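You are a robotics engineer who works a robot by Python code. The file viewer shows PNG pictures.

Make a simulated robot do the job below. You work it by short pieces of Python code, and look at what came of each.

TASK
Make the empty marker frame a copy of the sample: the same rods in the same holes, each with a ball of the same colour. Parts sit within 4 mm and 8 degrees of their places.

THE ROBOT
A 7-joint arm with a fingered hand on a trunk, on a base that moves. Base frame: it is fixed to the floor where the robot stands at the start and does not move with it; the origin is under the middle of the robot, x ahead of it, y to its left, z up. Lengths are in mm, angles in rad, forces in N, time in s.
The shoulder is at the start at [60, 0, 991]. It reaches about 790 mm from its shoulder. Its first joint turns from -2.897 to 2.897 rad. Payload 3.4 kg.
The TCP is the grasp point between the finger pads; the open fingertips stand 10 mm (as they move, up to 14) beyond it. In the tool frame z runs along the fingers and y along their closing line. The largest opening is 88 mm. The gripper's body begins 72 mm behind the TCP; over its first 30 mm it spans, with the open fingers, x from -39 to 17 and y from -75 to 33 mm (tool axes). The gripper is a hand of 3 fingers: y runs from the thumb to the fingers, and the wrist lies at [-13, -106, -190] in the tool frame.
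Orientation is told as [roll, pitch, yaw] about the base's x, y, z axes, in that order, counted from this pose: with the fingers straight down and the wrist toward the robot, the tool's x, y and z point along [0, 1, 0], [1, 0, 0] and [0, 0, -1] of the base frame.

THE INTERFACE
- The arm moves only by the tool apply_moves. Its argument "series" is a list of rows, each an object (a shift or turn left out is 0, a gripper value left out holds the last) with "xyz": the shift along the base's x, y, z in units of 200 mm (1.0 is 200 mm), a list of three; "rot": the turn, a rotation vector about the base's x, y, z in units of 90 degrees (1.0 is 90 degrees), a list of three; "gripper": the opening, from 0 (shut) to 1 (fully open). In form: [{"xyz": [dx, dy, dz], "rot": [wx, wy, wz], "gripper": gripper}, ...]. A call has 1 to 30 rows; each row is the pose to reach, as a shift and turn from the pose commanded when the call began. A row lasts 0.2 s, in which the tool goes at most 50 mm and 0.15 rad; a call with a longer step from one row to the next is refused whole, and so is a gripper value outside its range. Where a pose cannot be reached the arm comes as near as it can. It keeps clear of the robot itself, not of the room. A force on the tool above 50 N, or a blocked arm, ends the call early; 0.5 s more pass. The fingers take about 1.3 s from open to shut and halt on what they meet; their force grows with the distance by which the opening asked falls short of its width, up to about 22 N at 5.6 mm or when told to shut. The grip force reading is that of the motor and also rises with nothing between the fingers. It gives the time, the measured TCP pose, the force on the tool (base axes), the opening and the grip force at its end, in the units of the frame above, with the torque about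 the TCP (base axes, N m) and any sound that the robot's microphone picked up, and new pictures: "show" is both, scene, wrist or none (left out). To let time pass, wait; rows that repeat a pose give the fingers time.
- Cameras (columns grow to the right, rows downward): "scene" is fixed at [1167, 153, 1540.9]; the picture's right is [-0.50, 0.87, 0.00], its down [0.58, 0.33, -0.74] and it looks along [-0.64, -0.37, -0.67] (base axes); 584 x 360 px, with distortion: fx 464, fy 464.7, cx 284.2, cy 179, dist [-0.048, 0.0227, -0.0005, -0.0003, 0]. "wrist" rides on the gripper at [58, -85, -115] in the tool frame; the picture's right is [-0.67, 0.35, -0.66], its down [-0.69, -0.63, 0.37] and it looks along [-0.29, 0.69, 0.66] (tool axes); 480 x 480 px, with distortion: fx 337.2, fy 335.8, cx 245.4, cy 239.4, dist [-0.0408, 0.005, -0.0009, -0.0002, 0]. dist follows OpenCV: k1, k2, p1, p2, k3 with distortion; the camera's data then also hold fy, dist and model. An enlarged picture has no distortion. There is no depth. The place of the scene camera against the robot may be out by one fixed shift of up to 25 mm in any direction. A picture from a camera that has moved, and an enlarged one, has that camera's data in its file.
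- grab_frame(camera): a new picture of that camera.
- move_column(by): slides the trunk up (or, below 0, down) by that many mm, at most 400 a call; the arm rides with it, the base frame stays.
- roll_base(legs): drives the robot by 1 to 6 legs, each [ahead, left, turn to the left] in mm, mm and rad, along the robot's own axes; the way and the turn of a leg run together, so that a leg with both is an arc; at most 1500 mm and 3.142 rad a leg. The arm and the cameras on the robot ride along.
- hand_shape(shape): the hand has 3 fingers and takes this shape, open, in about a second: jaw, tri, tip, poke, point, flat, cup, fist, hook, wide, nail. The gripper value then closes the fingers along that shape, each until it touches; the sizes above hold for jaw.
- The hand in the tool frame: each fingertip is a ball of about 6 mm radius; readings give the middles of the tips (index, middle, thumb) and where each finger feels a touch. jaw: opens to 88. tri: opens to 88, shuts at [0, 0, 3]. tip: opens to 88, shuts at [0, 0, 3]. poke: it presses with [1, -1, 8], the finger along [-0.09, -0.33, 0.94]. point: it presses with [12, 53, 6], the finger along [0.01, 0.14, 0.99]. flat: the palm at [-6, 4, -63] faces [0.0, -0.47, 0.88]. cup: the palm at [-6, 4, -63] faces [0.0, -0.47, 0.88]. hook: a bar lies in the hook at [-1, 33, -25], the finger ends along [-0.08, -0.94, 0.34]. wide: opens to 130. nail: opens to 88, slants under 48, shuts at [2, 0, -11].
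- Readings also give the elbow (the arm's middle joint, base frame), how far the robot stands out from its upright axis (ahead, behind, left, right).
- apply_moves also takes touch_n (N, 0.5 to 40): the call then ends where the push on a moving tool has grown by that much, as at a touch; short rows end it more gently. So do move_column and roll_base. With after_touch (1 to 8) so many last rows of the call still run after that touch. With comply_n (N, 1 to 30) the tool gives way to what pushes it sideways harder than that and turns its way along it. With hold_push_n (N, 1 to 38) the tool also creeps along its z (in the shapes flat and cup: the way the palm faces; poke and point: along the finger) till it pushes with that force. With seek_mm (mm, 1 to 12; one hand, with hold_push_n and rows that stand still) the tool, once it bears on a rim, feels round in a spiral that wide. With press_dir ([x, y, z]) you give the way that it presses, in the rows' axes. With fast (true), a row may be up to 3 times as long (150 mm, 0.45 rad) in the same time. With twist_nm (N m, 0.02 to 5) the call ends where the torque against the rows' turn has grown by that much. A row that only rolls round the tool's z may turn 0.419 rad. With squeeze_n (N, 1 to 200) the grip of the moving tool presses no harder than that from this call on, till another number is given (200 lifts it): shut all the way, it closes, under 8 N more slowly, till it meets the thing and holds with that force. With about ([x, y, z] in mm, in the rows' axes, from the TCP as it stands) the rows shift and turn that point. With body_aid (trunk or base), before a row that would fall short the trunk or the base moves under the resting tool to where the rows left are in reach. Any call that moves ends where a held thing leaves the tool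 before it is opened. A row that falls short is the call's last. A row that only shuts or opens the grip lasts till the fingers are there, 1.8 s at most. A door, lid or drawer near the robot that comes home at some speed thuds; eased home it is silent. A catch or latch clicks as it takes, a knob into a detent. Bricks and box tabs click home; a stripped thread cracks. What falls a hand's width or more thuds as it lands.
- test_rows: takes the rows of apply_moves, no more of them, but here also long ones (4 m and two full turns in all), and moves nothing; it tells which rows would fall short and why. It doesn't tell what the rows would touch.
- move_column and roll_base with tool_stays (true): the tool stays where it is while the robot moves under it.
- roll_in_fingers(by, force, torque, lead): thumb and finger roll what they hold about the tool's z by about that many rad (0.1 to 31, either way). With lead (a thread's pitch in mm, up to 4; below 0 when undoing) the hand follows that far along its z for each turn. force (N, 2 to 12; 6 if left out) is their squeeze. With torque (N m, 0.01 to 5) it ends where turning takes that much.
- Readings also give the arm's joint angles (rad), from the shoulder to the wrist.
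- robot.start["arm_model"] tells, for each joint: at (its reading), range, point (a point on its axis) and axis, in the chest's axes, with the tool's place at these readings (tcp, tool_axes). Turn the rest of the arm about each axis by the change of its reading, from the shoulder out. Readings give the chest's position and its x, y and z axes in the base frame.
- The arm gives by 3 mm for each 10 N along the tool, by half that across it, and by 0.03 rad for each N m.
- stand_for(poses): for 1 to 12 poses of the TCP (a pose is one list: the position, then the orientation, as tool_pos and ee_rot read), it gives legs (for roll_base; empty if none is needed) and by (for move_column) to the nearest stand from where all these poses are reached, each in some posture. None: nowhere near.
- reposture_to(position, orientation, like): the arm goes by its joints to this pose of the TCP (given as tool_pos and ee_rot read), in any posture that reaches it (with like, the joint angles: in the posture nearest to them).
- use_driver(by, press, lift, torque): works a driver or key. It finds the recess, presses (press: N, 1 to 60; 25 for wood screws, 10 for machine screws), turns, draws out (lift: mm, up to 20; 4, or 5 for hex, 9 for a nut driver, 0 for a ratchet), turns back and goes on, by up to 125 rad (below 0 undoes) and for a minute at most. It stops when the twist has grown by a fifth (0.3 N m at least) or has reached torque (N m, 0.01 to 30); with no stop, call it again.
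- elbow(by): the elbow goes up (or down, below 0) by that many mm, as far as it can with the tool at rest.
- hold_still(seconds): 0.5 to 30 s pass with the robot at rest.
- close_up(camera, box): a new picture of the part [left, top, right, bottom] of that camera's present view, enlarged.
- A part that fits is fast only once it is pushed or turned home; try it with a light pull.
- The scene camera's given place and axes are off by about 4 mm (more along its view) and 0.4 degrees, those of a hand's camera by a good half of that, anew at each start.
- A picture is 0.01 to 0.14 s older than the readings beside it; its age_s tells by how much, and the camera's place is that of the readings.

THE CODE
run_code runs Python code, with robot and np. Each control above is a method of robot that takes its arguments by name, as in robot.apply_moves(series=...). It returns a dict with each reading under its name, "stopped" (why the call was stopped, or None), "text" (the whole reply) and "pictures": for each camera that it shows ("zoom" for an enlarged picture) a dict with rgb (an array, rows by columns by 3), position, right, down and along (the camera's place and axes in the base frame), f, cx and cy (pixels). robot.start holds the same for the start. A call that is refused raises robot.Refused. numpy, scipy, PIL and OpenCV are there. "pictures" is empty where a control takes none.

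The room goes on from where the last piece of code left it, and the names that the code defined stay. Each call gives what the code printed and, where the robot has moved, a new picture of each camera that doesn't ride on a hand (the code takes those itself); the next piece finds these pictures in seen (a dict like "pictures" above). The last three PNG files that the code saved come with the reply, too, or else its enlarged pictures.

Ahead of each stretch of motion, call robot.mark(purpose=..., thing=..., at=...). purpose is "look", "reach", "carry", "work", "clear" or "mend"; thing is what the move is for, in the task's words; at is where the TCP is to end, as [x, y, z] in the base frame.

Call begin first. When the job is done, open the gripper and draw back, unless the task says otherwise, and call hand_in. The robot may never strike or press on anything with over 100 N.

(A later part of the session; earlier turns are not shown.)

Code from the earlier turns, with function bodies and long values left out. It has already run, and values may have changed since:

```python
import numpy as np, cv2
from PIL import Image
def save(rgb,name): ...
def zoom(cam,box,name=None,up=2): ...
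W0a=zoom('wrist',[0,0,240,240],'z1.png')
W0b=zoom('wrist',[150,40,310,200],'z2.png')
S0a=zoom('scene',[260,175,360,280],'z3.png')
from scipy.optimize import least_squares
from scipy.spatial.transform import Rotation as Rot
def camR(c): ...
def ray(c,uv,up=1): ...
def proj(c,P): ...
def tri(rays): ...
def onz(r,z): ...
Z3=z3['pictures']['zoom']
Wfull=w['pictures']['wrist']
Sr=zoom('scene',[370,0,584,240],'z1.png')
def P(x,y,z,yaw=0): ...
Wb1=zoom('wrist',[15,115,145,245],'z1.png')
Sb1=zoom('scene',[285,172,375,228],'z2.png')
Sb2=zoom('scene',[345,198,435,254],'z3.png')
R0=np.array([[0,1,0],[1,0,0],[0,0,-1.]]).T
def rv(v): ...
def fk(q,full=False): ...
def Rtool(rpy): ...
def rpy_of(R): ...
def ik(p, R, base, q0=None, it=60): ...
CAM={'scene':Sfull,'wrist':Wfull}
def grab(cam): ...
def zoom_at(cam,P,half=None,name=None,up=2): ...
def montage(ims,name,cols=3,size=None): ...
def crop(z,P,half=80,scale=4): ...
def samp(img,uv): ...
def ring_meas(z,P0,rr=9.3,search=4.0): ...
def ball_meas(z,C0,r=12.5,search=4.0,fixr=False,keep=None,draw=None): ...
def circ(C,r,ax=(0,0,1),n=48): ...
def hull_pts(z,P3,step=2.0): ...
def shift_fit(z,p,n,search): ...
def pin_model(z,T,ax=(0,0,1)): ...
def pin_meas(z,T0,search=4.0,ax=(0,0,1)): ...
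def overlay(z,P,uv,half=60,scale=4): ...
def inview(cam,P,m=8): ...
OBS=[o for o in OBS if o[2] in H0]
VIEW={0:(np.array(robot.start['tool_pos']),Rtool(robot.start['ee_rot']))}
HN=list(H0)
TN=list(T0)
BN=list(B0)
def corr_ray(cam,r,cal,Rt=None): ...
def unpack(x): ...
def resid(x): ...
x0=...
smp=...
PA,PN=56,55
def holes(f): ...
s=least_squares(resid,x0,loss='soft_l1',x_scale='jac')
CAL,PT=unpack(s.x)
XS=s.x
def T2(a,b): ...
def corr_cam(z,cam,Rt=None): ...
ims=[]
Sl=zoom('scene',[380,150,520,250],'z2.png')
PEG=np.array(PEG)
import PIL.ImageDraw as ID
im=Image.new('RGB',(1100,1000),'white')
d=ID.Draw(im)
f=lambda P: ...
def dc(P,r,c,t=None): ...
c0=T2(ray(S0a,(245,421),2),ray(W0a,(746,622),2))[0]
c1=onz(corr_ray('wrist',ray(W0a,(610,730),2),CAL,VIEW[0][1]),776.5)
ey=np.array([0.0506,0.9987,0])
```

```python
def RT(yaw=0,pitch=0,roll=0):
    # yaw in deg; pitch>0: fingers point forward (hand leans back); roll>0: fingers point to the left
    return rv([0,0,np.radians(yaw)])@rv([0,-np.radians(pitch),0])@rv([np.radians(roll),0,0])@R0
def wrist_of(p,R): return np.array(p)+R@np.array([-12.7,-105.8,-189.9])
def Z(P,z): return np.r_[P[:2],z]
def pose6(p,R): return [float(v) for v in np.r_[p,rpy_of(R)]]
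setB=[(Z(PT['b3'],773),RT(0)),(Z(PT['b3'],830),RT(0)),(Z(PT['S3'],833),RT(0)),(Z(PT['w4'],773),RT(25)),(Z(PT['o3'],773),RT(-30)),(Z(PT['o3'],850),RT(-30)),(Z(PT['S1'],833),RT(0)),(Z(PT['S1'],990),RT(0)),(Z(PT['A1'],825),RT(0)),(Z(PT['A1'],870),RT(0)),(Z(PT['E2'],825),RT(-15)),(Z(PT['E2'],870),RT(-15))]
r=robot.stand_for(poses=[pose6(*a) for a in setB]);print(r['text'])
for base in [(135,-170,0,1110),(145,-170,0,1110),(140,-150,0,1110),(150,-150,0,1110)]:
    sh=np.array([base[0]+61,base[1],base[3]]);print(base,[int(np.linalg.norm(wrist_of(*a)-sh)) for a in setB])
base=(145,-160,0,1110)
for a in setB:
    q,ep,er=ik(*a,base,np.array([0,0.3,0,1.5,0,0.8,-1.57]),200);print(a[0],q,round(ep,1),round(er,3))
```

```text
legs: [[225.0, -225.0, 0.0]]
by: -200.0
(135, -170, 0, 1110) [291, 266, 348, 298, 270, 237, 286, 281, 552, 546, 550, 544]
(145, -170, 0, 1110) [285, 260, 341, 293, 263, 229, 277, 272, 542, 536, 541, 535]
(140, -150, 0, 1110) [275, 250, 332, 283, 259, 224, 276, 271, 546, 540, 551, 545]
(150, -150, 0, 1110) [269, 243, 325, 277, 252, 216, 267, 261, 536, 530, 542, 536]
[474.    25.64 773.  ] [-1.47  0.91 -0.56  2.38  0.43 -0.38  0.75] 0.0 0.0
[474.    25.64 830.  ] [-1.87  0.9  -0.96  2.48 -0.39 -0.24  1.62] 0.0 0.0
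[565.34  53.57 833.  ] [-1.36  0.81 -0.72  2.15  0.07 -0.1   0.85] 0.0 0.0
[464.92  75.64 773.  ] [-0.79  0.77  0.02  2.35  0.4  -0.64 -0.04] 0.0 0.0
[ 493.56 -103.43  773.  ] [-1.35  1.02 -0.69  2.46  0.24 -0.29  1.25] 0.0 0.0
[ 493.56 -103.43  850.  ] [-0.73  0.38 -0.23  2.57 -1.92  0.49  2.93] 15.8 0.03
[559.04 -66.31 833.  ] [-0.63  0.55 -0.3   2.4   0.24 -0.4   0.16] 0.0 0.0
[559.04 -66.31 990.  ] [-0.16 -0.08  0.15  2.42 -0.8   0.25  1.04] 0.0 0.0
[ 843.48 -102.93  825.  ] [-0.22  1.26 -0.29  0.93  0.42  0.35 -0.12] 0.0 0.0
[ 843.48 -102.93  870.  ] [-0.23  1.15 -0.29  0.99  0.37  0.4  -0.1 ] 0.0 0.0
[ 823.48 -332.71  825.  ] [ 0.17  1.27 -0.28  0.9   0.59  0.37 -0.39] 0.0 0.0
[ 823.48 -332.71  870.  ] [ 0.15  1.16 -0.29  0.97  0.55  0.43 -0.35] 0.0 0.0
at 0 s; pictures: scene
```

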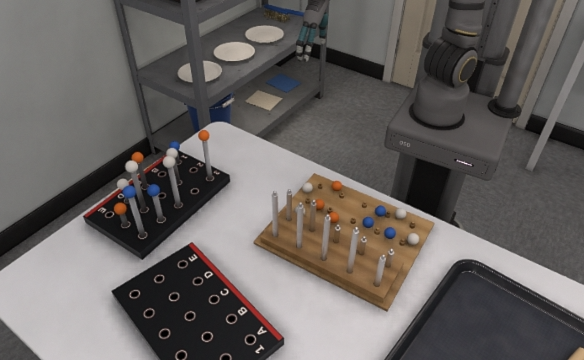

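```python
setB[5]=(np.array([510,-95,820]),RT(-30))
r=robot.stand_for(poses=[pose6(*a) for a in setB]);print(r['text'])
for idx in ([0,1,2,8,9],[3,8,9,10,11],[4,5,6,7,10,11],[6,7,10,11],[8,9,10,11]):
    r=robot.stand_for(poses=[pose6(*setB[i]) for i in idx]);print(idx,r['text'].replace('\n',' '))
```

```text
legs: [[225.0, -225.0, 0.0]]
by: -200.0
[0, 1, 2, 8, 9] legs: [[300.0, -225.0, 0.0]] by: 100.0
[3, 8, 9, 10, 11] legs: [[300.0, -225.0, 0.0]] by: 100.0
[4, 5, 6, 7, 10, 11] legs: [[225.0, -225.0, 0.0]] by: -200.0
[6, 7, 10, 11] legs: [[225.0, -225.0, 0.0]] by: 100.0
[8, 9, 10, 11] legs: [[300.0, -75.0, 0.0]] by: 100.0
at 0 s; pictures: scene
```

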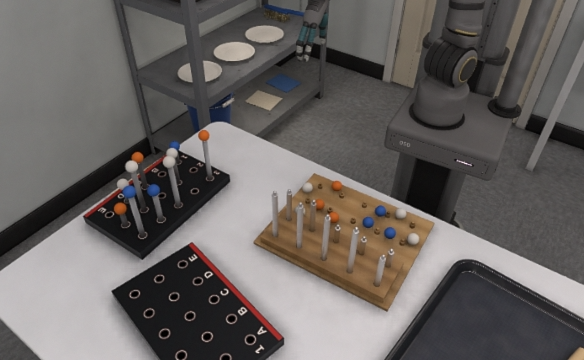

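```python
ST=robot.start
def upd(r):
    global ST; ST=r; return r
def cur(): return np.array(ST['tool_pos'],float),Rtool(ST['ee_rot'])
CMD=[cur()[0].copy(),cur()[1].copy()]
def row(p,R,g=None,frm=None):
    p0,Rc=frm if frm is not None else CMD
    d={'xyz':[float(v) for v in (np.array(p)-p0)/200],'rot':[float(v) for v in Rot.from_matrix(R@Rc.T).as_rotvec()/(np.pi/2)]}
    if g is not None:d['gripper']=float(g)
    return d
for x in (600,640,670,690,705,720):
    p=np.array([x,0,991-283.]);r=robot.test_rows(series=[row([400,-100,900],RT(0)),row(p,RT(0))]);print(x,int(np.linalg.norm(wrist_of(p,RT(0))-[61,0,991])),r['text'])
for k,a in enumerate(setB):
    p=a[0]-[140,-165,119];r=robot.test_rows(series=[row([450,0,880],RT(0)),row(p,a[1])]);print(k,int(np.linalg.norm(wrist_of(p,a[1])-[61,0,991])),r['text'])
print(r.keys())
```

```text
600 443 every row is in reach
fingertips at the last pose, as now bent (base frame): [[651.0, 5.0, 707.0], [652.0, -9.0, 706.0], [552.0, 0.0, 708.0]]
640 482 every row is in reach
fingertips at the last pose, as now bent (base frame): [[691.0, 5.0, 707.0], [692.0, -9.0, 706.0], [592.0, 0.0, 708.0]]
670 511 every row is in reach
fingertips at the last pose, as now bent (base frame): [[721.0, 5.0, 707.0], [722.0, -9.0, 706.0], [622.0, 0.0, 708.0]]
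690 531 every row is in reach
fingertips at the last pose, as now bent (base frame): [[741.0, 5.0, 707.0], [742.0, -9.0, 706.0], [642.0, 0.0, 708.0]]
705 546 every row is in reach
fingertips at the last pose, as now bent (base frame): [[756.0, 5.0, 707.0], [757.0, -9.0, 706.0], [657.0, 0.0, 708.0]]
720 561 every row is in reach
fingertips at the last pose, as now bent (base frame): [[771.0, 5.0, 707.0], [772.0, -9.0, 706.0], [672.0, 0.0, 708.0]]
0 285 every row is in reach
fingertips at the last pose, as now bent (base frame): [[385.0, 196.0, 653.0], [386.0, 182.0, 652.0], [286.0, 190.0, 654.0]]
1 260 every row is in reach
fingertips at the last pose, as now bent (base frame): [[385.0, 196.0, 710.0], [386.0, 182.0, 709.0], [286.0, 190.0, 711.0]]
2 341 every row is in reach
fingertips at the last pose, as now bent (base frame): [[477.0, 224.0, 713.0], [478.0, 210.0, 712.0], [378.0, 218.0, 714.0]]
3 292 every row is in reach
fingertips at the last pose, as now bent (base frame): [[369.0, 266.0, 653.0], [376.0, 253.0, 652.0], [282.0, 219.0, 654.0]]
4 264 every row is in reach
fingertips at the last pose, as now bent (base frame): [[401.0, 41.0, 653.0], [395.0, 29.0, 652.0], [313.0, 86.0, 654.0]]
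5 258 every row is in reach
fingertips at the last pose, as now bent (base frame): [[417.0, 50.0, 700.0], [411.0, 37.0, 699.0], [329.0, 95.0, 701.0]]
6 280 every row is in reach
fingertips at the last pose, as now bent (base frame): [[470.0, 104.0, 713.0], [471.0, 90.0, 712.0], [371.0, 99.0, 714.0]]
7 275 every row is in reach
fingertips at the last pose, as now bent (base frame): [[470.0, 104.0, 870.0], [471.0, 90.0, 869.0], [371.0, 99.0, 871.0]]
8 547 every row is in reach
fingertips at the last pose, as now bent (base frame): [[755.0, 67.0, 705.0], [756.0, 53.0, 704.0], [656.0, 62.0, 706.0]]
9 541 every row is in reach
fingertips at the last pose, as now bent (base frame): [[755.0, 67.0, 750.0], [756.0, 53.0, 749.0], [656.0, 62.0, 751.0]]
10 547 every row is in reach
fingertips at the last pose, as now bent (base frame): [[734.0, -176.0, 705.0], [732.0, -189.0, 704.0], [637.0, -155.0, 706.0]]
11 541 every row is in reach
fingertips at the last pose, as now bent (base frame): [[734.0, -176.0, 750.0], [732.0, -189.0, 749.0], [637.0, -155.0, 751.0]]
dict_keys(['stopped', 'text', 'every row is in reach', 'fingertips at the last pose, as now bent (base frame)', 'pictures'])
at 0 s; pictures: scene
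```

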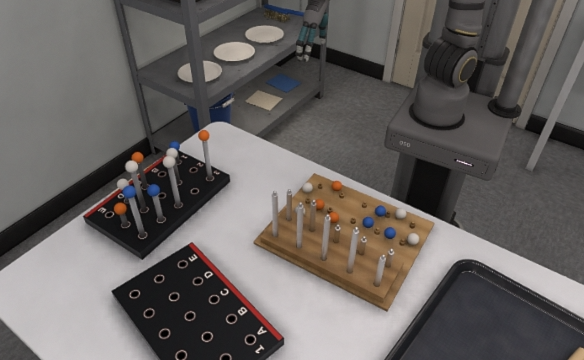

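```python
def brief(r,tag=''):
    print(tag,'t',r.get('clock'),'pos',r.get('tool_pos'),'rot',r.get('ee_rot'),'F',r.get('ft_force'),'T',r.get('ft_torque'),'gap',r.get('finger_gap'),'gf',r.get('grasp_force'),'stop',r.get('stopped'))
    known={'stopped','text','clock','tool_pos','ee_rot','ft_force','ft_torque','finger_gap','grasp_force','shape','fingertips','joint angles','elbow','trunk travel left (down, up)','robot x, y, heading','stands out','chest position','chest axes','pictures'}
    ex={k:v for k,v in r.items() if k not in known}
    if ex: print('   ',ex)
robot.mark(purpose='reach',thing='blue ball for the short rod in A1',at=[474,26,773])
r=upd(robot.hand_shape(shape='tri'));print(r['fingertips'])
r=upd(robot.move_column(by=115,tool_stays=True));brief(r)
r=upd(robot.roll_base(legs=[[145,-170,0]]));print(r['text'])
```

```text
[[7.3, 49.1, 2.0], [-7.3, 50.9, 2.6], [-0.3, -50.0, 1.1]]
 t 3.2 pos [268.4, -279.4, 1042.6] rot [-0.001, -0.003, -0.001] F [0.0, -0.4, 0.2] T [0.01, 0.02, 0.0] gap 86.2 gf 0.1 stop None
clock: 5.2
tool_pos: [414.6, -452.0, 1043.6]
ee_rot: [-0.001, -0.003, -0.001]
ft_force: [0.2, 0.1, -1.0]
ft_torque: [-0.01, 0.01, -0.02]
finger_gap: 86.2
grasp_force: 0.1
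shape: tri
fingertips: [[7.3, 49.1, 2.0], [-7.3, 50.9, 2.6], [-0.3, -50.0, 1.1]]
joint angles: [0.421, -0.037, -0.803, 2.149, 0.75, 0.927, -1.663]
elbow: [209.6, -199.3, 1370.0]
trunk travel left (down, up): [-579.0, 11.0]
robot x, y, heading: [146.5, -174.2, 0.0]
stands out: [332.0, 264.0, 260.0, 336.0]
chest position: [145.0, -171.2, 1105.3]
chest axes: [[1.0, 0.0, 0.0006], [0.0, 1.0, 0.0001], [-0.0006, -0.0001, 1.0]]
at 5 s; pictures: scene
```

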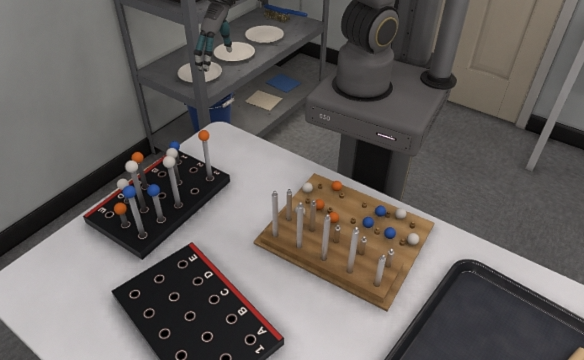

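```python
from scipy.interpolate import BSpline
from scipy.spatial.transform import Slerp
def new_view():
    v=max(VIEW)+1;VIEW[v]=cur();grab('wrist');return v
def cz(cam,P,half=None):
    z=zoom_at(cam,P,half);return z,corr_cam(z,cam,cur()[1])
def uncorr(cam,r,Rt=None):
    o,d=r
    if cam=='scene': return o-CAL['s'][:3],rv(CAL['s'][3:]).T@d
    return o-Rt@CAL['w'][:3],Rt@rv(CAL['w'][3:]).T@Rt.T@d
def path(wps,vmax=42.,wmax=0.13,acc=14.,blend=25.,start=None,vend=None):
    """wps: list of (p,R,g); corners are rounded; returns rows as (p,R,g)"""
    p0,Rc=cur() if start is None else start[:2]
    Ps=[np.array(p0,float)]+[np.array(w_[0],float) for w_ in wps];Rs=[Rc]+[w_[1] for w_ in wps];Gs=[GRIP[0]]+[w_[2] if len(w_)>2 else None for w_ in wps]
    for i in range(1,len(Gs)):
        if Gs[i] is None: Gs[i]=Gs[i-1]
    RV=[Rot.from_matrix(R@Rc.T).as_rotvec() for R in Rs]
    X=np.array([np.r_[p,v*vmax/wmax] for p,v in zip(Ps,RV)])
    nrm=lambda D:np.maximum(np.linalg.norm(D[...,:3],axis=-1),np.linalg.norm(D[...,3:6],axis=-1))
    X=np.c_[X,Gs];L=nrm(np.diff(X,axis=0));pts=[X[0]]
    for i in range(1,len(X)-1):
        b=wps[i-1][3] if len(wps[i-1])>3 else blend
        a=X[i]+(X[i-1]-X[i])*min(0.5 if i>1 else 0.8,b/max(L[i-1],1e-6));c=X[i]+(X[i+1]-X[i])*min(0.5 if i<len(X)-2 else 0.8,b/max(L[i],1e-6))
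        for t in np.linspace(0,1,15): pts.append((1-t)**2*a+2*t*(1-t)*X[i]+t*t*c)
    pts.append(X[-1]);pts=np.array(pts);S=np.r_[0,np.cumsum(nrm(np.diff(pts,axis=0))+1e-9)]
    n=1
    while True:
        k=np.arange(n);v=np.minimum(np.minimum((k+0.7)*acc,(n-k-0.5)*acc),vmax)
        if v.sum()>=S[-1]:break
        n+=1
    s=np.cumsum(v)*S[-1]/v.sum();Y=np.array([np.interp(s,S,pts[:,j]) for j in range(7)]).T
    return [(y[:3],rv(y[3:6]*wmax/vmax)@Rc,float(np.clip(y[6],0,1))) for y in Y]
GRIP=[1.0]
def rows_of(pl,frm=None): 
    frm=cur() if frm is None else frm
    return [row(p,R,g,frm) for p,R,g in pl]
def hand_spheres(gap=36):
    S=[];h=gap/2+6
    def cap(a,b,ra,rb,n=6):
        for t in np.linspace(0,1,n): S.append(np.r_[np.array(a)*(1-t)+np.array(b)*t,ra*(1-t)+rb*t])
    for x0,x1 in ((7.3,11),(-7.3,-14)):
        pip=[(x0+x1)/2,max(32,h+4),-33];cap([x0,h,2.5],pip,6.5,9);cap(pip,[x1,22,-72],9,10)
    cap([0,-h,2],[0,-max(28,h-4),-30],7,10);cap([0,-max(28,h-4),-30],[0,-32,-72],10,17)
    for x in (-22,0):
        cap([x,16,-85],[x,-58,-88],17,17)
    cap([-13,-20,-105],[-13,-64,-134],30,42);cap([-13,-64,-134],[-13,-106,-190],42,50);S.append([62,-95,-125,30])
    return np.array(S)
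def obstacles(skip=()):
    O=[]
    for k,(P_,kind) in WORLD.items():
        if k in skip: continue
        if kind in('ball','rodball'): O.append((k,np.r_[P_,13]))
        if kind in('rod','rodball'):
            for zz in np.arange(P_[2]-3,776,-8): O.append((k,np.r_[P_[:2],zz,6]))
        if kind=='peg': O.append((k,np.r_[P_[:2],P_[2]-3,3]));O.append((k,np.r_[P_[:2],P_[2]-11,6.5]))
    return [o[0] for o in O],np.array([o[1] for o in O])
WORLD={k:(PT[k].copy(),'rod') for k in TN};WORLD.update({k:(PT[k].copy(),'ball') for k in BN});WORLD.update({'peg%d'%i:(p_,'peg') for i,p_ in enumerate(PEG)})
SAMPLE={}
for k,(z,a,b) in smp.items():
    Pb=onz(corr_ray('scene',ray(z,b),CAL),PT['A1'][2]);Pt,e=tri([corr_ray('scene',ray(z,a),CAL),(Pb,np.array([0,0,1.]))]);WORLD['smp'+k]=(Pt,'rodball');SAMPLE[k]=Pt
def shoulder(): return np.array(ST['chest position'])+np.array(ST['chest axes']).T@[60.8,-0.2,0.3] if 'chest position' in ST else SH
def check(pl,skip=(),gap=None,hang=0,verbose=True):
    N,O=obstacles(skip);best=(1e9,);wd=[]
    for i in range(len(pl)):
        for t in ((0.33,0.67,1) if i else (1,)):
            p=pl[i][0]*t+pl[i-1][0]*(1-t);R=pl[i][1];S=hand_spheres(gap if gap is not None else max(26,pl[i][2]*87));C=p+S[:,:3]@R.T;rr=S[:,3]
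            if hang: 
                zz=np.arange(0,hang+.1,5);C=np.r_[C,p-np.outer(zz+2.5,[0,0,1])];rr=np.r_[rr,13,np.full(len(zz)-1,6)]
            D=np.linalg.norm(C[:,None]-O[None,:,:3],axis=2)-rr[:,None]-O[None,:,3];a,b=np.unravel_index(D.argmin(),D.shape)
            if D[a,b]<best[0]:best=(round(D[a,b],1),'row',i,N[b],(R.T@(C[a]-p)).round(0))
        wd.append(np.linalg.norm(wrist_of(p,R)-shoulder()))
    if verbose: print('rows',len(pl),'clear',best,'wrist dist',int(min(wd)),int(max(wd)))
    return best[0],min(wd),max(wd)
def test(pl): 
    t=robot.test_rows(series=rows_of(pl))['text'];print(t.split('\nfingertips')[0]);return t.startswith('every row')
def go(pl,frm=None,**kw):
    r=upd(robot.apply_moves(series=rows_of(pl,frm),**kw));GRIP[0]=pl[-1][2] if pl[-1][2] is not None else GRIP[0];brief(r);return r
v=new_view();save(cv2.resize(CAM['wrist']['rgb'],None,fx=2,fy=2),'w.png')
for k in HN:
    if inview('wrist',PT[k]):
        z,zc=cz('wrist',PT[k]);m=ring_meas(zc,PT[k],9.16)
        if m and m['n']>50: print(k,m['P']-PT[k],m['n']);OBS.append(('wrist',v,k,uncorr('wrist',m['ray'],VIEW[v][1])))
for k in TN:
    if inview('wrist',PT[k]):
        z,zc=cz('wrist',PT[k]);m=pin_meas(zc,PT[k]);print(k,m['P']-PT[k],m['score']);OBS.append(('wrist',v,k,uncorr('wrist',m['ray'],VIEW[v][1])))
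pl=path([([565,-230,1000],RT(0),0.8,120),([545,-10,950],RT(0),0.55,60),([474,26,850],RT(0),0.45,40),([474,26,812],RT(0),0.45)])
check(pl);test(pl)
```

```text
A3 [ 0.47 -0.76  0.  ] 72
B1 [ 0.4  -0.55  0.  ] 72
B2 [ 0.42 -0.6   0.  ] 72
B3 [ 0.51 -0.8   0.  ] 72
C1 [ 0.36 -0.59  0.  ] 72
C2 [ 0.41 -0.7   0.  ] 72
C3 [ 0.45 -0.78  0.  ] 72
D1 [ 0.29 -0.65  0.  ] 72
D2 [ 0.35 -0.79  0.  ] 72
D3 [ 0.42 -0.94  0.  ] 72
E1 [ 0.26 -0.77  0.  ] 72
E2 [ 0.32 -0.77  0.  ] 72
E3 [ 0.4  -0.96  0.  ] 72
rows 19 clear (np.float64(26.8), 'row', 18, 'b3', array([ -0., -26.,   2.])) wrist dist 253 330
every row is in reach
at 5 s; pictures: scene, w.png
```

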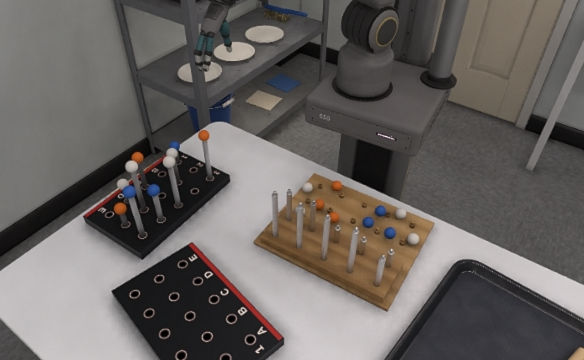

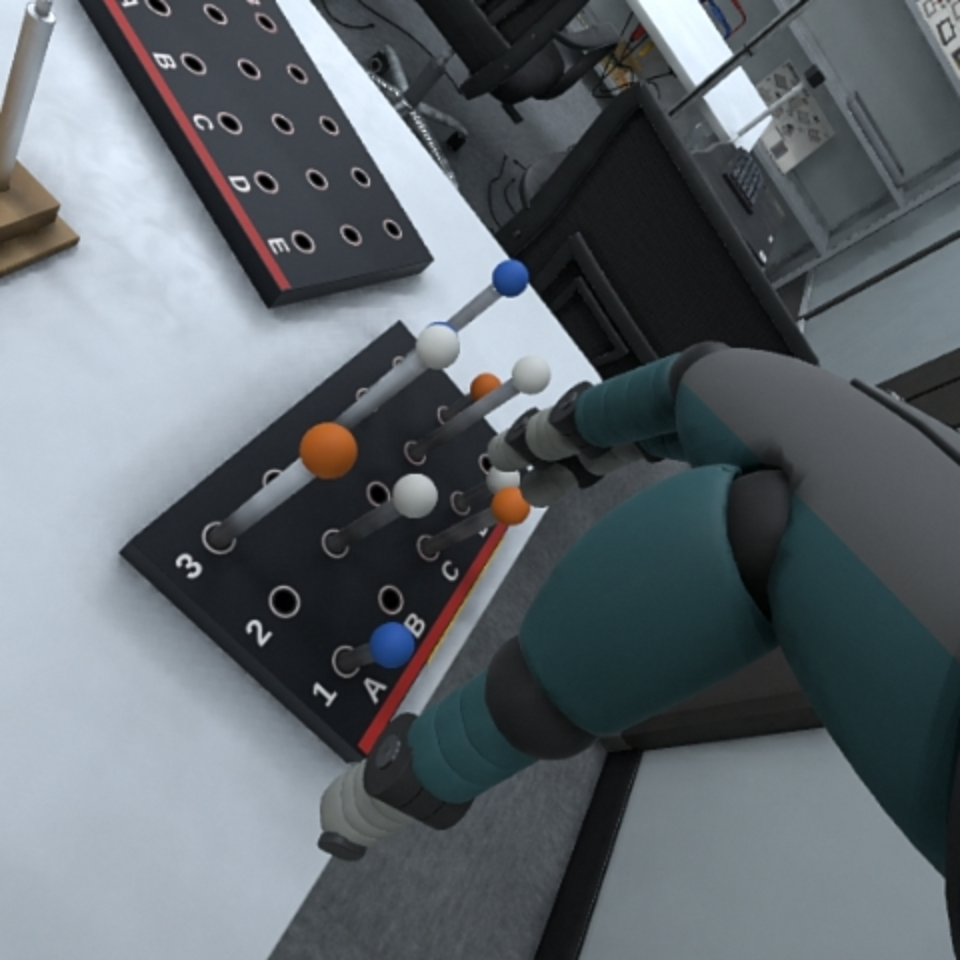

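```python
Sr2=zoom('scene',[300,20,480,160],'z1.png')
pl2=pl+path([([474,26,773],RT(0),0.45)],start=pl[-1]);test(pl2)
```

```text
every row is in reach
at 5 s; pictures: scene, z1.png
```

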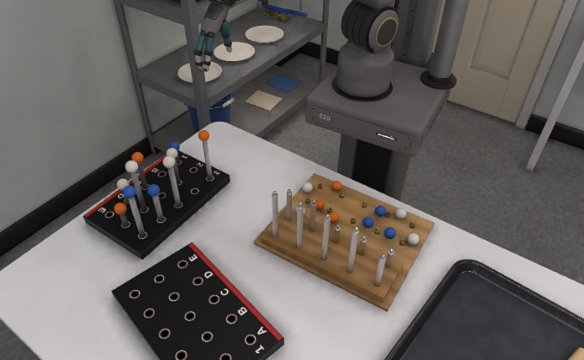

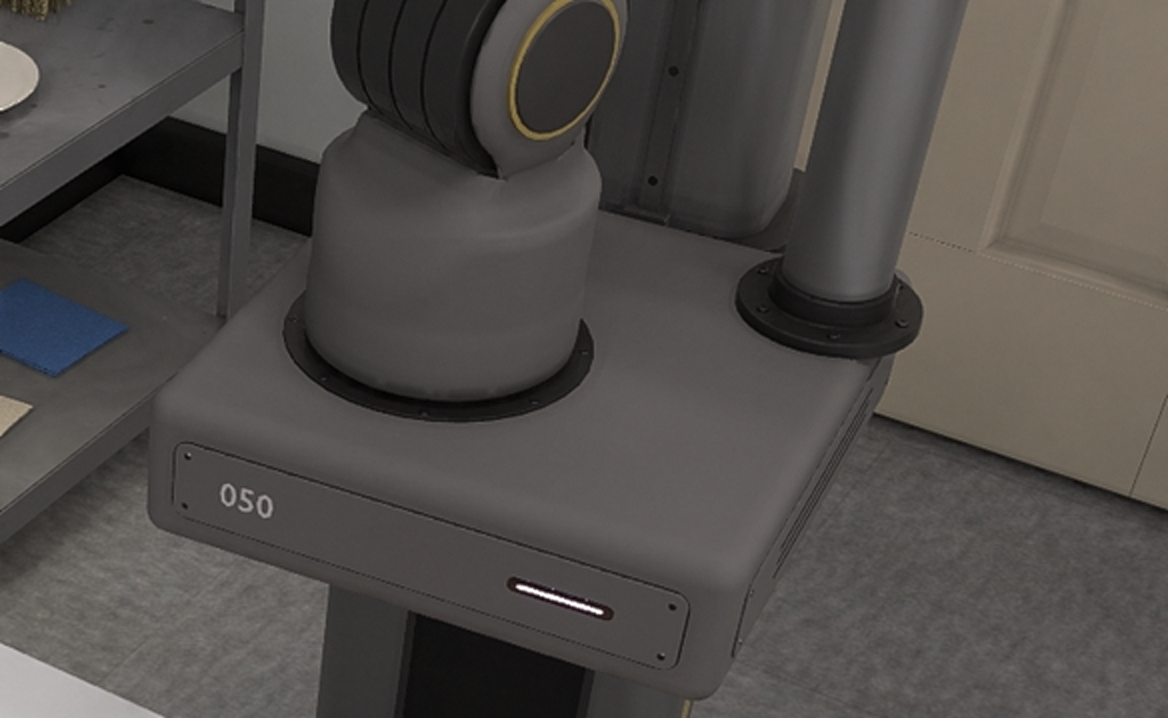

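```python
dsp=np.array(ST['chest position'])-np.array(robot.start['chest position'])
for (za_,a),b in [((Sl,(836,105)),(672,607)),((Sl,(812,166)),(661,657)),((Sr,(588,408)),(188,456)),((Sr,(582,432)),(185,506)),((Sl,(860,218)),(700,699)),((Sr,(880,485)),(722,585))]:
    o,d=corr_ray('scene',ray(za_,a,2),CAL);P_,e=tri([(o+dsp,d),corr_ray('scene',ray(Sr2,b,2),CAL)]);print(P_,P_-ST['chest position'],np.linalg.norm(e[0]))
```

```text
[322.8  -10.86 920.68] [ 177.8   160.34 -184.62] 0.9076836052113473
[321.8  -10.98 891.86] [ 176.8   160.22 -213.44] 0.7786818558564969
[ 321.46 -249.71  920.04] [ 176.46  -78.51 -185.26] 1.048003731661929
[ 317.33 -251.85  888.56] [ 172.33  -80.65 -216.74] 1.4922255772077155
[320.8    9.87 875.53] [ 175.8   181.07 -229.77] 0.9303195922974843
[285.91   1.08 910.82] [ 140.91  172.28 -194.48] 1.122708507454946
at 5 s; pictures: none, as the robot has not moved
```

```python
pl=path([([565,-230,1000],RT(-8),0.8,120),([545,-10,950],RT(-17),0.55,60),([474,26,860],RT(-20),0.45,40),([474,26,812],RT(-20),0.45)])
check(pl)
if test(pl):
    robot.mark(purpose='reach',thing='blue ball for the short rod in A1',at=[474,26,773])
    r=go(pl);print(r['fingertips'],r['joint angles'],r['elbow'],r['chest position'])
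    v=new_view();save(cv2.resize(CAM['wrist']['rgb'],None,fx=2,fy=2),'w.png')
    Sh1=zoom_at('scene',cur()[0]+[-20,0,50],75,'z1.png')
```

```text
rows 19 clear (np.float64(26.9), 'row', 18, 'b3', array([  0., -26.,   2.])) wrist dist 252 329
every row is in reach
 t 10.9 pos [474.4, 27.4, 810.5] rot [0.002, -0.001, -0.345] F [0.1, -0.2, 0.1] T [0.01, 0.02, 0.0] gap 39.5 gf 0.0 stop None
    {"joints allow a turn about the tool's z of": [2.967, -5.411]}
[[7.6, 26.2, 3.5], [-7.3, 26.8, 2.9], [-0.3, -25.6, 3.3]] [1.321, -0.916, 2.293, 2.32, -0.07, 0.105, 1.634] [178.1, 47.6, 1249.6] [145.7, -170.3, 1106.2]
at 11 s; pictures: scene, w.png, z1.png
```

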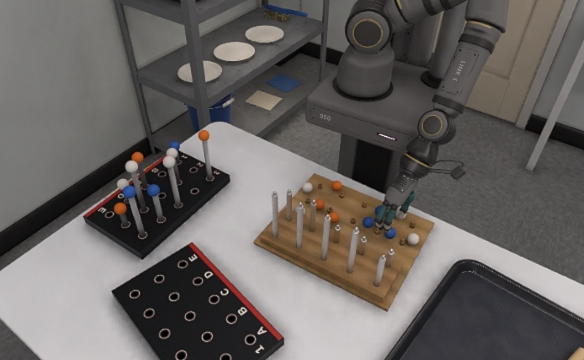

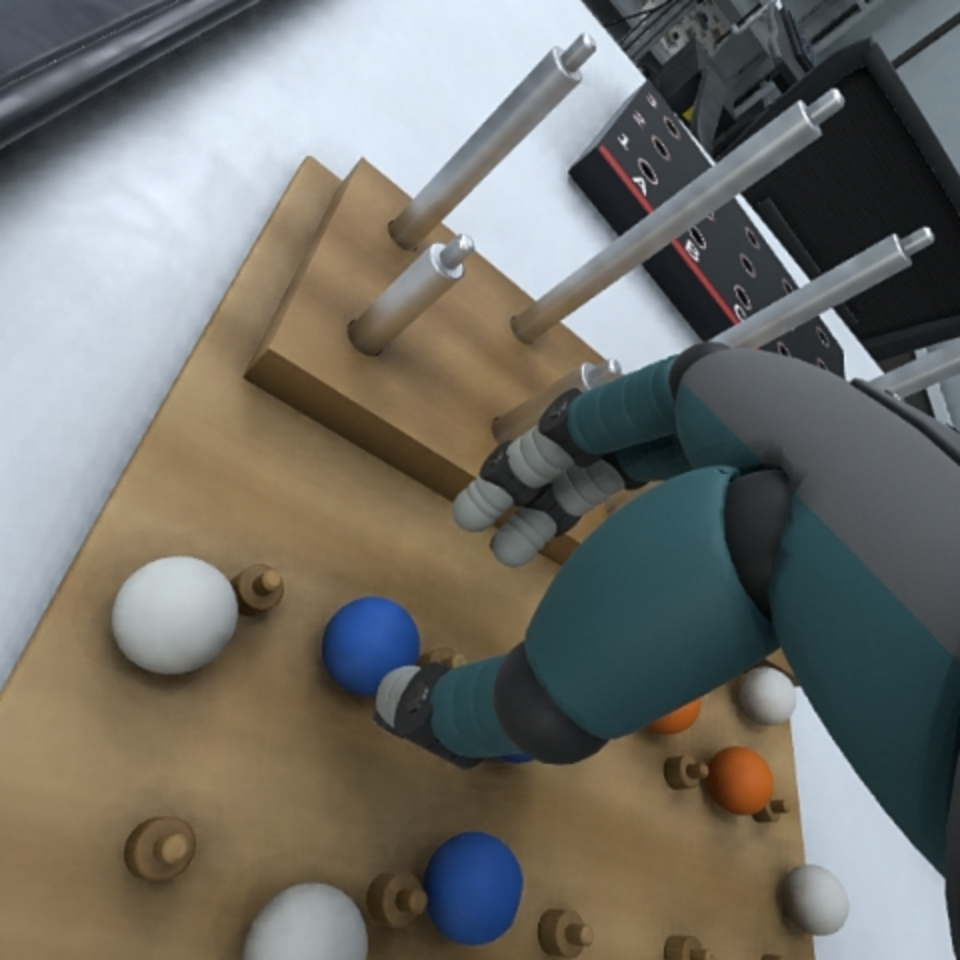

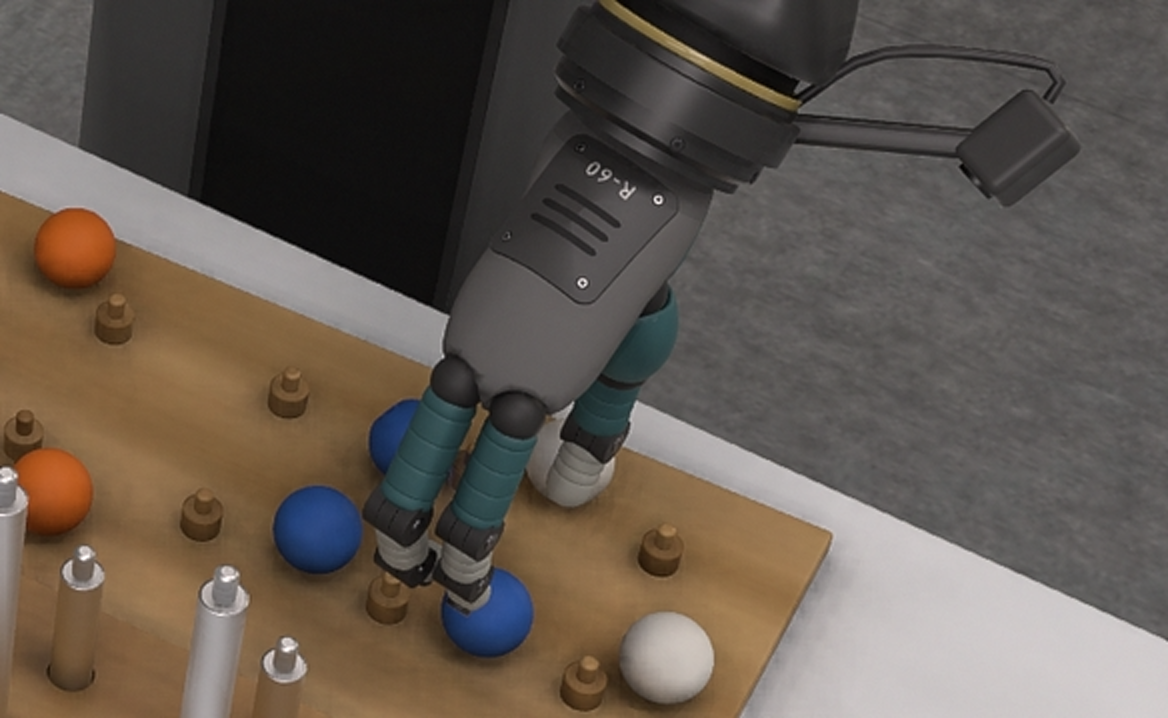

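```python
p,R=cur()
Wf=corr_cam(CAM['wrist'],'wrist',R)
for n,a,b in [('iPIP',(557,417),(470,535)),('iPIPscrew',(562,411),(489,539)),('iDIP',(499,468),(467,585)),('iMCP',(702,373),(518,415)),('tIP',(415,705),(597,440)),('tMCP',(548,705),(628,365))]:
    P_,e=tri([ray(Wf,a,2),corr_ray('scene',ray(Sh1,b,2),CAL)]);print(n,R.T@(P_-p),np.linalg.norm(e[0]))
ims=[]
for k in ['b3','w4','b2','w3','o2','w2','w1']:
    if inview('wrist',PT[k],3):
        z,zc=cz('wrist',PT[k],48);m=ball_meas(zc,PT[k],13);print(k,m['C']-PT[k],round(m['r'],2),m['n'],'dist',np.linalg.norm(m['C']-zc['position']).round(1))
        if m['n']>45:OBS.append(('wrist',v,k,uncorr('wrist',m['ray'],R)))
        ims.append(overlay(zc,PT[k],proj(zc,m['pts']),170,1.1))
for k in ['S3','M3','L4','L3']:
    z,zc=cz('wrist',PT[k]);m=pin_meas(zc,PT[k]);print(k,m['P']-PT[k],m['score']);OBS.append(('wrist',v,k,uncorr('wrist',m['ray'],R)));ims.append(overlay(zc,PT[k],m['uv'],110,1.7))
for k in ['A1','A2','A3','B2','B3','C1','C2']:
    z,zc=cz('wrist',PT[k]);m=ring_meas(zc,PT[k],9.16)
    if m and m['n']>50: print(k,m['P']-PT[k],m['n']);OBS.append(('wrist',v,k,uncorr('wrist',m['ray'],R)))
montage(ims,'z1.png',4)
```

```text
iPIP [ 11.89  38.1  -29.32] 1.7500231627692362
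iPIPscrew [ 14.96  36.53 -31.66] 0.3154903930762699
iDIP [10.73 34.51 -7.71] 0.1708572041737832
iMCP [ 10.17  26.94 -67.58] 0.4975556806960387
tIP [  3.03 -30.75 -12.32] 1.683157973519837
tMCP [  2.52 -33.74 -43.19] 1.3190489248186854
b3 [ 0.25 -0.49  0.37] 12.93 106 dist 187.4
w4 [ 0.53 -0.54  0.3 ] 12.93 119 dist 167.6
b2 [ 1.18 -0.8   0.71] 12.99 100 dist 202.0
w3 [ 0.54 -0.49  0.24] 12.95 72 dist 177.6
o2 [-0.02 -0.44  0.73] 12.93 103 dist 310.2
w2 [-0.05 -0.47  0.84] 12.95 95 dist 345.0
w1 [ 0.04 -0.39  0.78] 12.93 88 dist 349.5
S3 [ 0.08 -0.78  0.58] 6.89995828466267
M3 [-0.06 -0.87  0.68] 9.6921196881031
L4 [-0.34 -0.68  0.76] 12.631250706108332
L3 [-0.43 -0.56  0.89] 12.688162166263153
A1 [ 2.1  -1.93  0.  ] 72
A2 [ 2.41 -2.13  0.  ] 72
A3 [ 2.83 -2.42  0.  ] 72
C1 [ 2.29 -2.73  0.  ] 72
C2 [ 2.63 -2.93  0.  ] 72
at 11 s; pictures: z1.png
```

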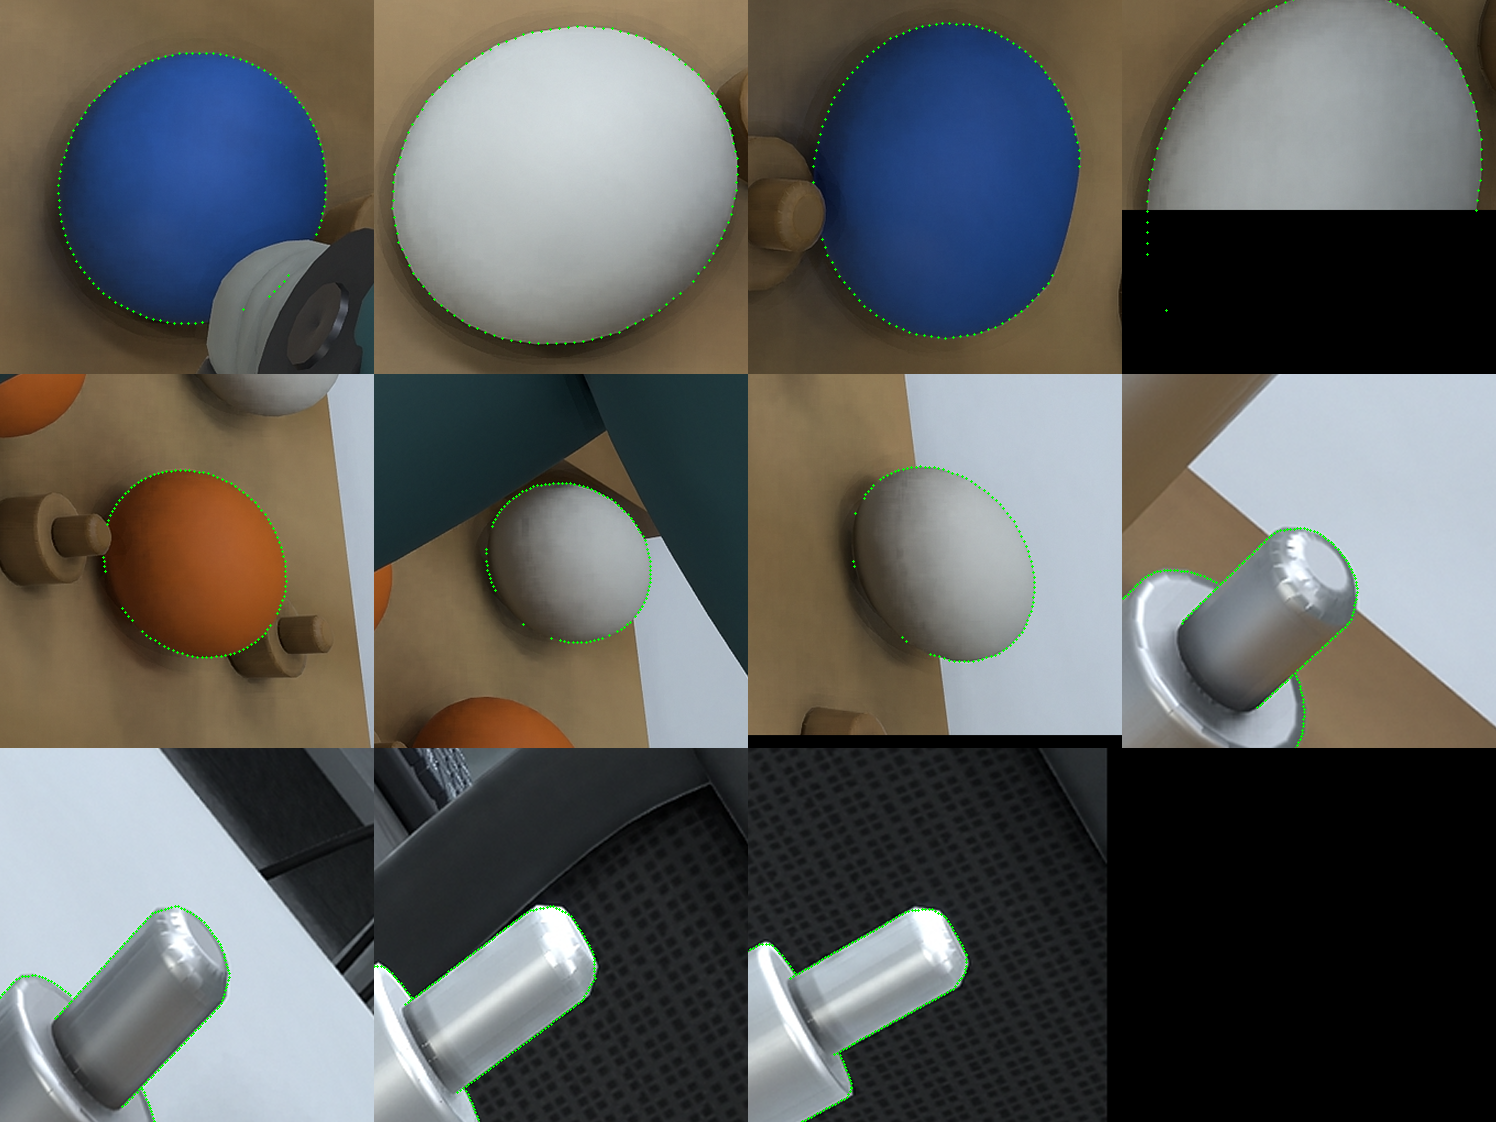

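```python
def bundle(verbose=True):
    global CAL,PT,XS,DV
    vs=sorted({o[1] for o in OBS if o[0]=='wrist'});n0=18+2*len(TN)+2*len(BN)
    O=np.array([o[3][0] for o in OBS]);D=np.array([o[3][1] for o in OBS]);iw=np.array([o[0]=='wrist' for o in OBS]);vi=np.array([vs.index(o[1]) if o[0]=='wrist' else 0 for o in OBS])
    RTs=np.array([VIEW[v][1] for v in vs]);PTs=np.array([VIEW[v][0] for v in vs]);sig=np.array([0.08 if o[2] in HN else 0.15 for o in OBS])
    def un(x):
        cal,pts=unpack(x[:n0]);pts['b2']=pts['b2']+[0,0,x[n0]];return cal,pts,x[n0+1:].reshape(-1,6)
    def res(x):
        cal,pts,dv=un(x);Pp=np.array([pts[o[2]] for o in OBS])
        Rt=RTs[vi];ow=O+Rt@cal['w'][:3];dw=np.einsum('nij,jk,nlk,nl->ni',Rt,rv(cal['w'][3:]),Rt,D)
        Rd=Rot.from_rotvec(dv[:,3:]).as_matrix()[vi];ow=PTs[vi]+dv[vi,:3]+np.einsum('nij,nj->ni',Rd,ow-PTs[vi]);dw=np.einsum('nij,nj->ni',Rd,dw)
        o=np.where(iw[:,None],ow,O+cal['s'][:3]);d=np.where(iw[:,None],dw,D@rv(cal['s'][3:]).T);e=Pp-o
        return np.r_[((e-d*(e*d).sum(1)[:,None])/sig[:,None]).ravel(),cal['s']/([15]*3+[0.007]*3),cal['w']/([1.5]*3+[0.004]*3),(dv/([0.5]*3+[0.0012]*3)).ravel()]
    x=np.r_[XS[:n0],1.0,np.zeros(6*len(vs))]
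    s=least_squares(res,x,loss='soft_l1',x_scale='jac');XS=s.x;CAL,PT,dv=un(s.x);DV=dict(zip(vs,dv))
    if verbose:
        print('scene',CAL['s'][:3],np.degrees(CAL['s'][3:]),'wrist',CAL['w'][:3],np.degrees(CAL['w'][3:]),s.x[12:18],'b2 dz',s.x[n0].round(2))
        for v_,d in DV.items():print(v_,d[:3],np.degrees(d[3:]))
        for (cam,v_,k,r),e,sg in zip(OBS,s.fun[:3*len(OBS)].reshape(-1,3),sig):
            if np.linalg.norm(e)>1.5: print(cam,v_,k,e*sg)
bundle()
for k in ['b3','S3','A1','b2']:print(k,PT[k])
print('ball in tool frame',R.T@(PT['b3']-p-DV[v][:3]))
Wt=zoom('wrist',[170,215,300,390],'z1.png')
Wtc=corr_cam(Wt,'wrist',R);im=cv2.resize(Wt['rgb'],None,fx=2,fy=2,interpolation=cv2.INTER_CUBIC)
for t in ST['fingertips']:
    C=p+R@np.array(t)
    for a,b in proj(Wtc,circ(C,6.3,C-Wtc['position'])): cv2.circle(im,(int(2*a+.5),int(2*b+.5)),1,(0,255,0),-1)
save(im,'z1.png')
```

```text
scene [10.4   3.04  7.35] [ 0.01  0.02 -0.12] wrist [ 0.03 -0.28  0.07] [-0.16 -0.1   0.06] [ 859.14 -227.74  776.91   -0.33  828.58  771.27] b2 dz 0.86
0 [-0.19 -0.05  0.45] [-0.02 -0.01 -0.05]
1 [ 0.15 -0.01 -0.38] [ 0.01 -0.02  0.02]
2 [ 0.03  0.06 -0.04] [0.01 0.02 0.02]
wrist 0 E3 [-0.01 -0.15  0.03]
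scene 0 L1 [ 0.1   0.14 -0.16]
wrist 0 S1 [0.16 0.04 0.2 ]
wrist 0 S2 [0.13 0.1  0.21]
wrist 0 L1 [-0.12 -0.13 -0.23]
wrist 0 L3 [-0.11 -0.05 -0.22]
b3 [473.99  25.39 771.27]
S3 [565.28  52.96 828.58]
A1 [ 843.34 -103.97  776.91]
b2 [421.98 -17.27 772.14]
ball in tool frame [-2.18  0.25 39.19]
at 11 s; pictures: z1.png
```

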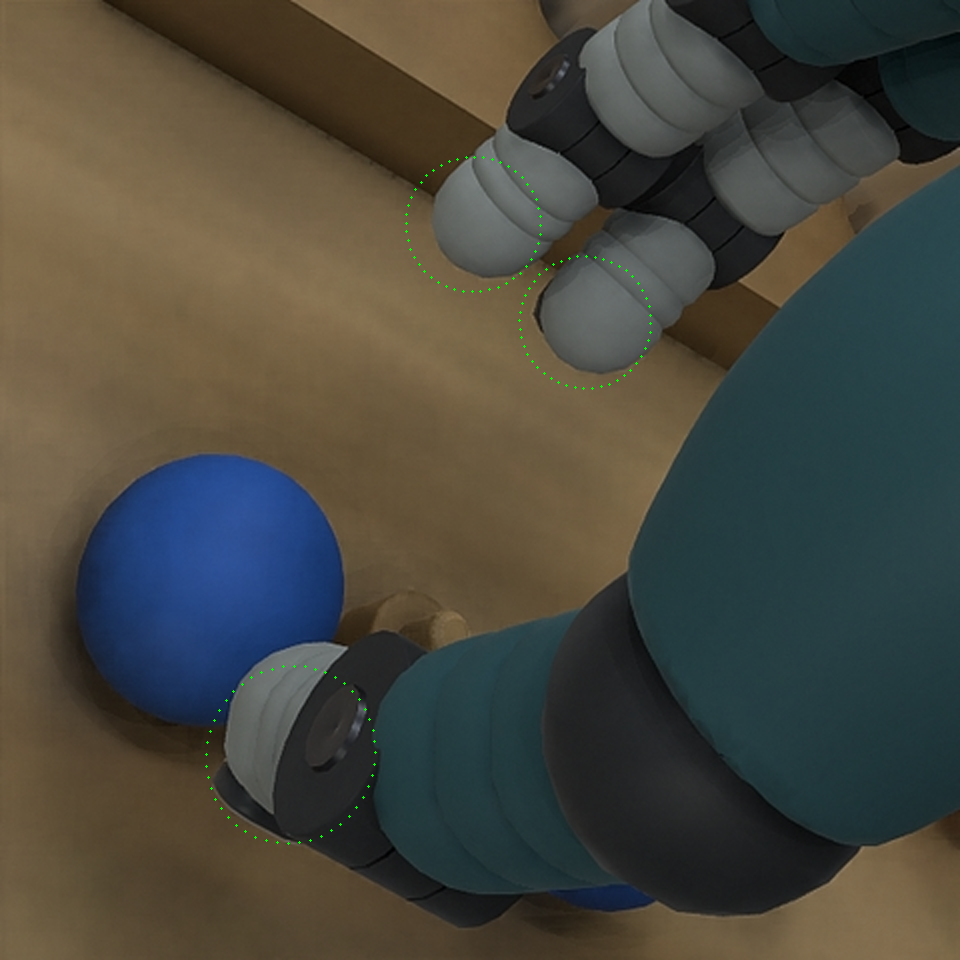

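```python
BIN=np.array([-0.4,1.2,2.3])
p,R=cur()
tgt=PT['b3']-R@BIN
pl=path([(tgt+[0,0,14],R,None,8),(tgt,R)],vmax=20,acc=8);check(pl,skip=('b3',));print(tgt)
r=go(pl);print(r['fingertips'],r['joint angles'])
v=new_view();p,R=cur()
z,zc=cz('wrist',PT['b3'],70);m=ball_meas(zc,PT['b3'],13);print(m['C']-PT['b3'],m['r'],m['n'],'in tool',R.T@(m['C']-p))
save(cv2.resize(z['rgb'],None,fx=2,fy=2),'z1.png')
```

```text
rows 5 clear (np.float64(11.3), 'row', 4, 'peg8', array([-7., 26.,  2.])) wrist dist 296 308
[472.99  26.16 773.57]
 t 12.2 pos [472.0, 26.0, 774.7] rot [0.002, -0.001, -0.347] F [0.2, -0.6, 0.1] T [0.03, -0.01, 0.02] gap 39.4 gf 0.0 stop None
    {"joints allow a turn about the tool's z of": [2.793, -6.283]}
[[7.6, 26.2, 3.5], [-7.3, 26.8, 2.9], [-0.3, -25.6, 3.3]] [1.37, -1.047, 2.379, 2.264, -0.017, 0.04, 1.67]
[ 0.04 -0.97  0.7 ] 13.012034605082393 107 in tool [-0.8   2.45  2.73]
at 12 s; pictures: scene, z1.png
```

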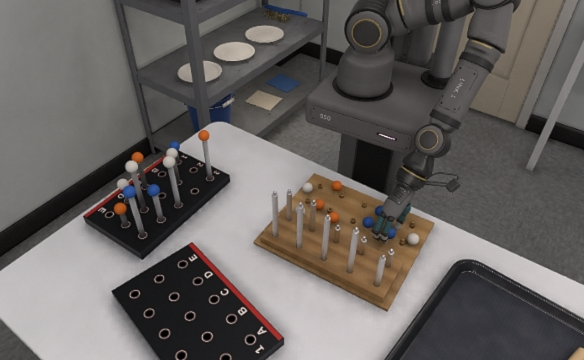

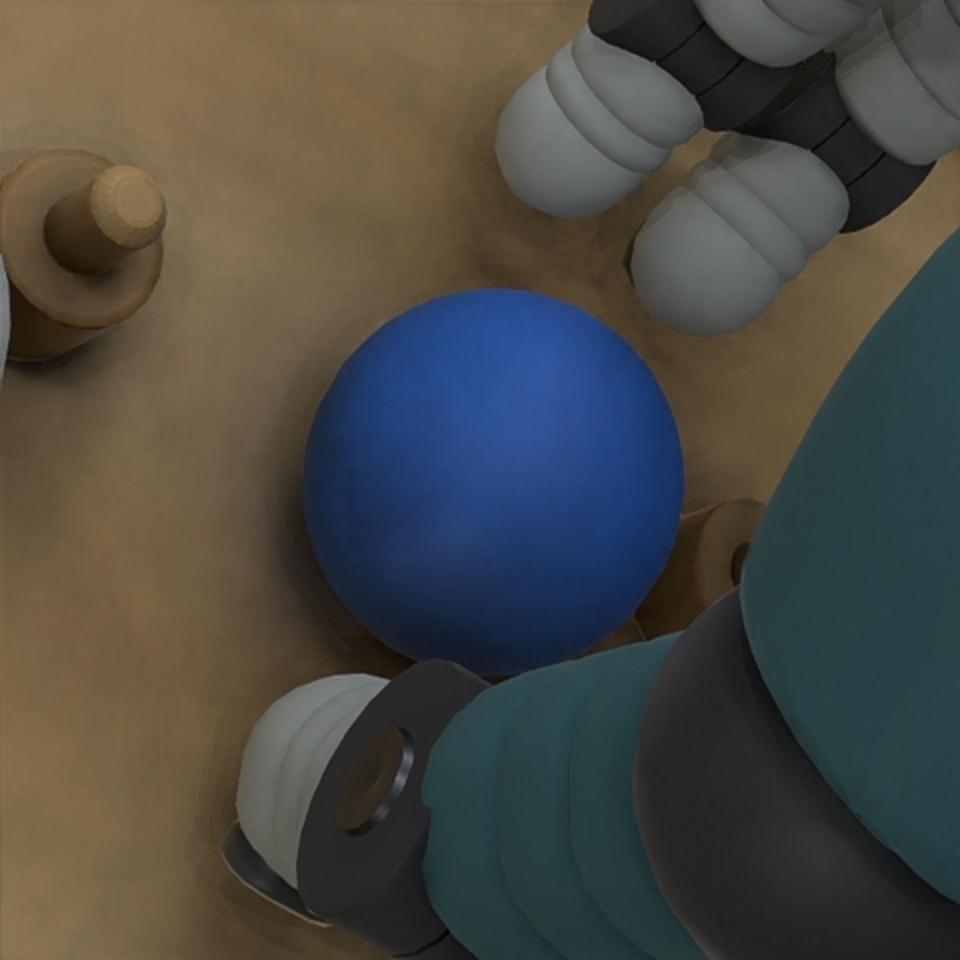

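```python
def drow(d,g=None,w=(0,0,0)):
    x={'xyz':[float(a)/200 for a in d],'rot':[float(a)/(np.pi/2) for a in w]}
    if g is not None:x['gripper']=float(g)
    return x
def act(rows,**kw):
    r=upd(robot.apply_moves(series=rows,**kw))
    for x in rows:
        if 'gripper' in x:GRIP[0]=x['gripper']
    brief(r);return r
def held(name=None,guess=None,search=3.0):
    p,R=cur();grab('wrist');C=p+R@(BIN if guess is None else guess)
    z,zc=cz('wrist',C,70);m=ball_meas(zc,C,13,search=search);m2=ball_meas(zc,m['Cr'],13,search=1)
    b=R.T@(m2['Cr']-p);print('ball in tool',b,'n',m2['n'],'tips',ST.get('fingertips'))
    if name: save(overlay(zc,C,proj(zc,m2['pts']),200,2),name)
    return b
d=R@(R.T@(m['C']-p)-BIN);print(d)
r=act([drow(d),drow(d,0.0)],squeeze_n=6);print(r['text'])
b=held('z1.png')
```

```text
[ 1.04 -0.8  -0.43]
 t 13.8 pos [475.2, 24.3, 773.8] rot [0.002, -0.001, -0.345] F [-0.1, 0.6, 0.5] T [0.02, 0.01, 0.01] gap 17.6 gf 4.3 stop None
    {'touch': [[5.1, 10.8, 4.6], [-5.8, 9.5, 3.5], [-0.5, -12.7, 2.4]], "joints allow a turn about the tool's z of": [2.793, -6.283]}
clock: 13.8
tool_pos: [475.2, 24.3, 773.8]
ee_rot: [0.002, -0.001, -0.345]
ft_force: [-0.1, 0.6, 0.5]
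ft_torque: [0.02, 0.01, 0.01]
finger_gap: 17.6
grasp_force: 4.3
shape: tri
fingertips: [[6.9, 13.7, 3.6], [-7.4, 15.3, 4.2], [1.0, -18.1, 3.6]]
touch: [[5.1, 10.8, 4.6], [-5.8, 9.5, 3.5], [-0.5, -12.7, 2.4]]
joint angles: [1.374, -1.047, 2.379, 2.265, -0.017, 0.037, 1.669]
elbow: [186.6, 67.9, 1214.2]
joints allow a turn about the tool's z of: [2.793, -6.283]
trunk travel left (down, up): [-579.0, 11.0]
robot x, y, heading: [146.5, -174.1, 0.0]
stands out: [371.0, 264.0, 307.0, 260.0]
chest position: [145.6, -170.2, 1106.2]
chest axes: [[1.0, -0.0001, 0.0008], [0.0001, 1.0, -0.0012], [-0.0008, 0.0012, 1.0]]
ball in tool [-0.03 -0.82  0.95] n 81 tips [[6.9, 13.7, 3.6], [-7.4, 15.3, 4.2], [1.0, -18.1, 3.6]]
at 14 s; pictures: scene, z1.png
```

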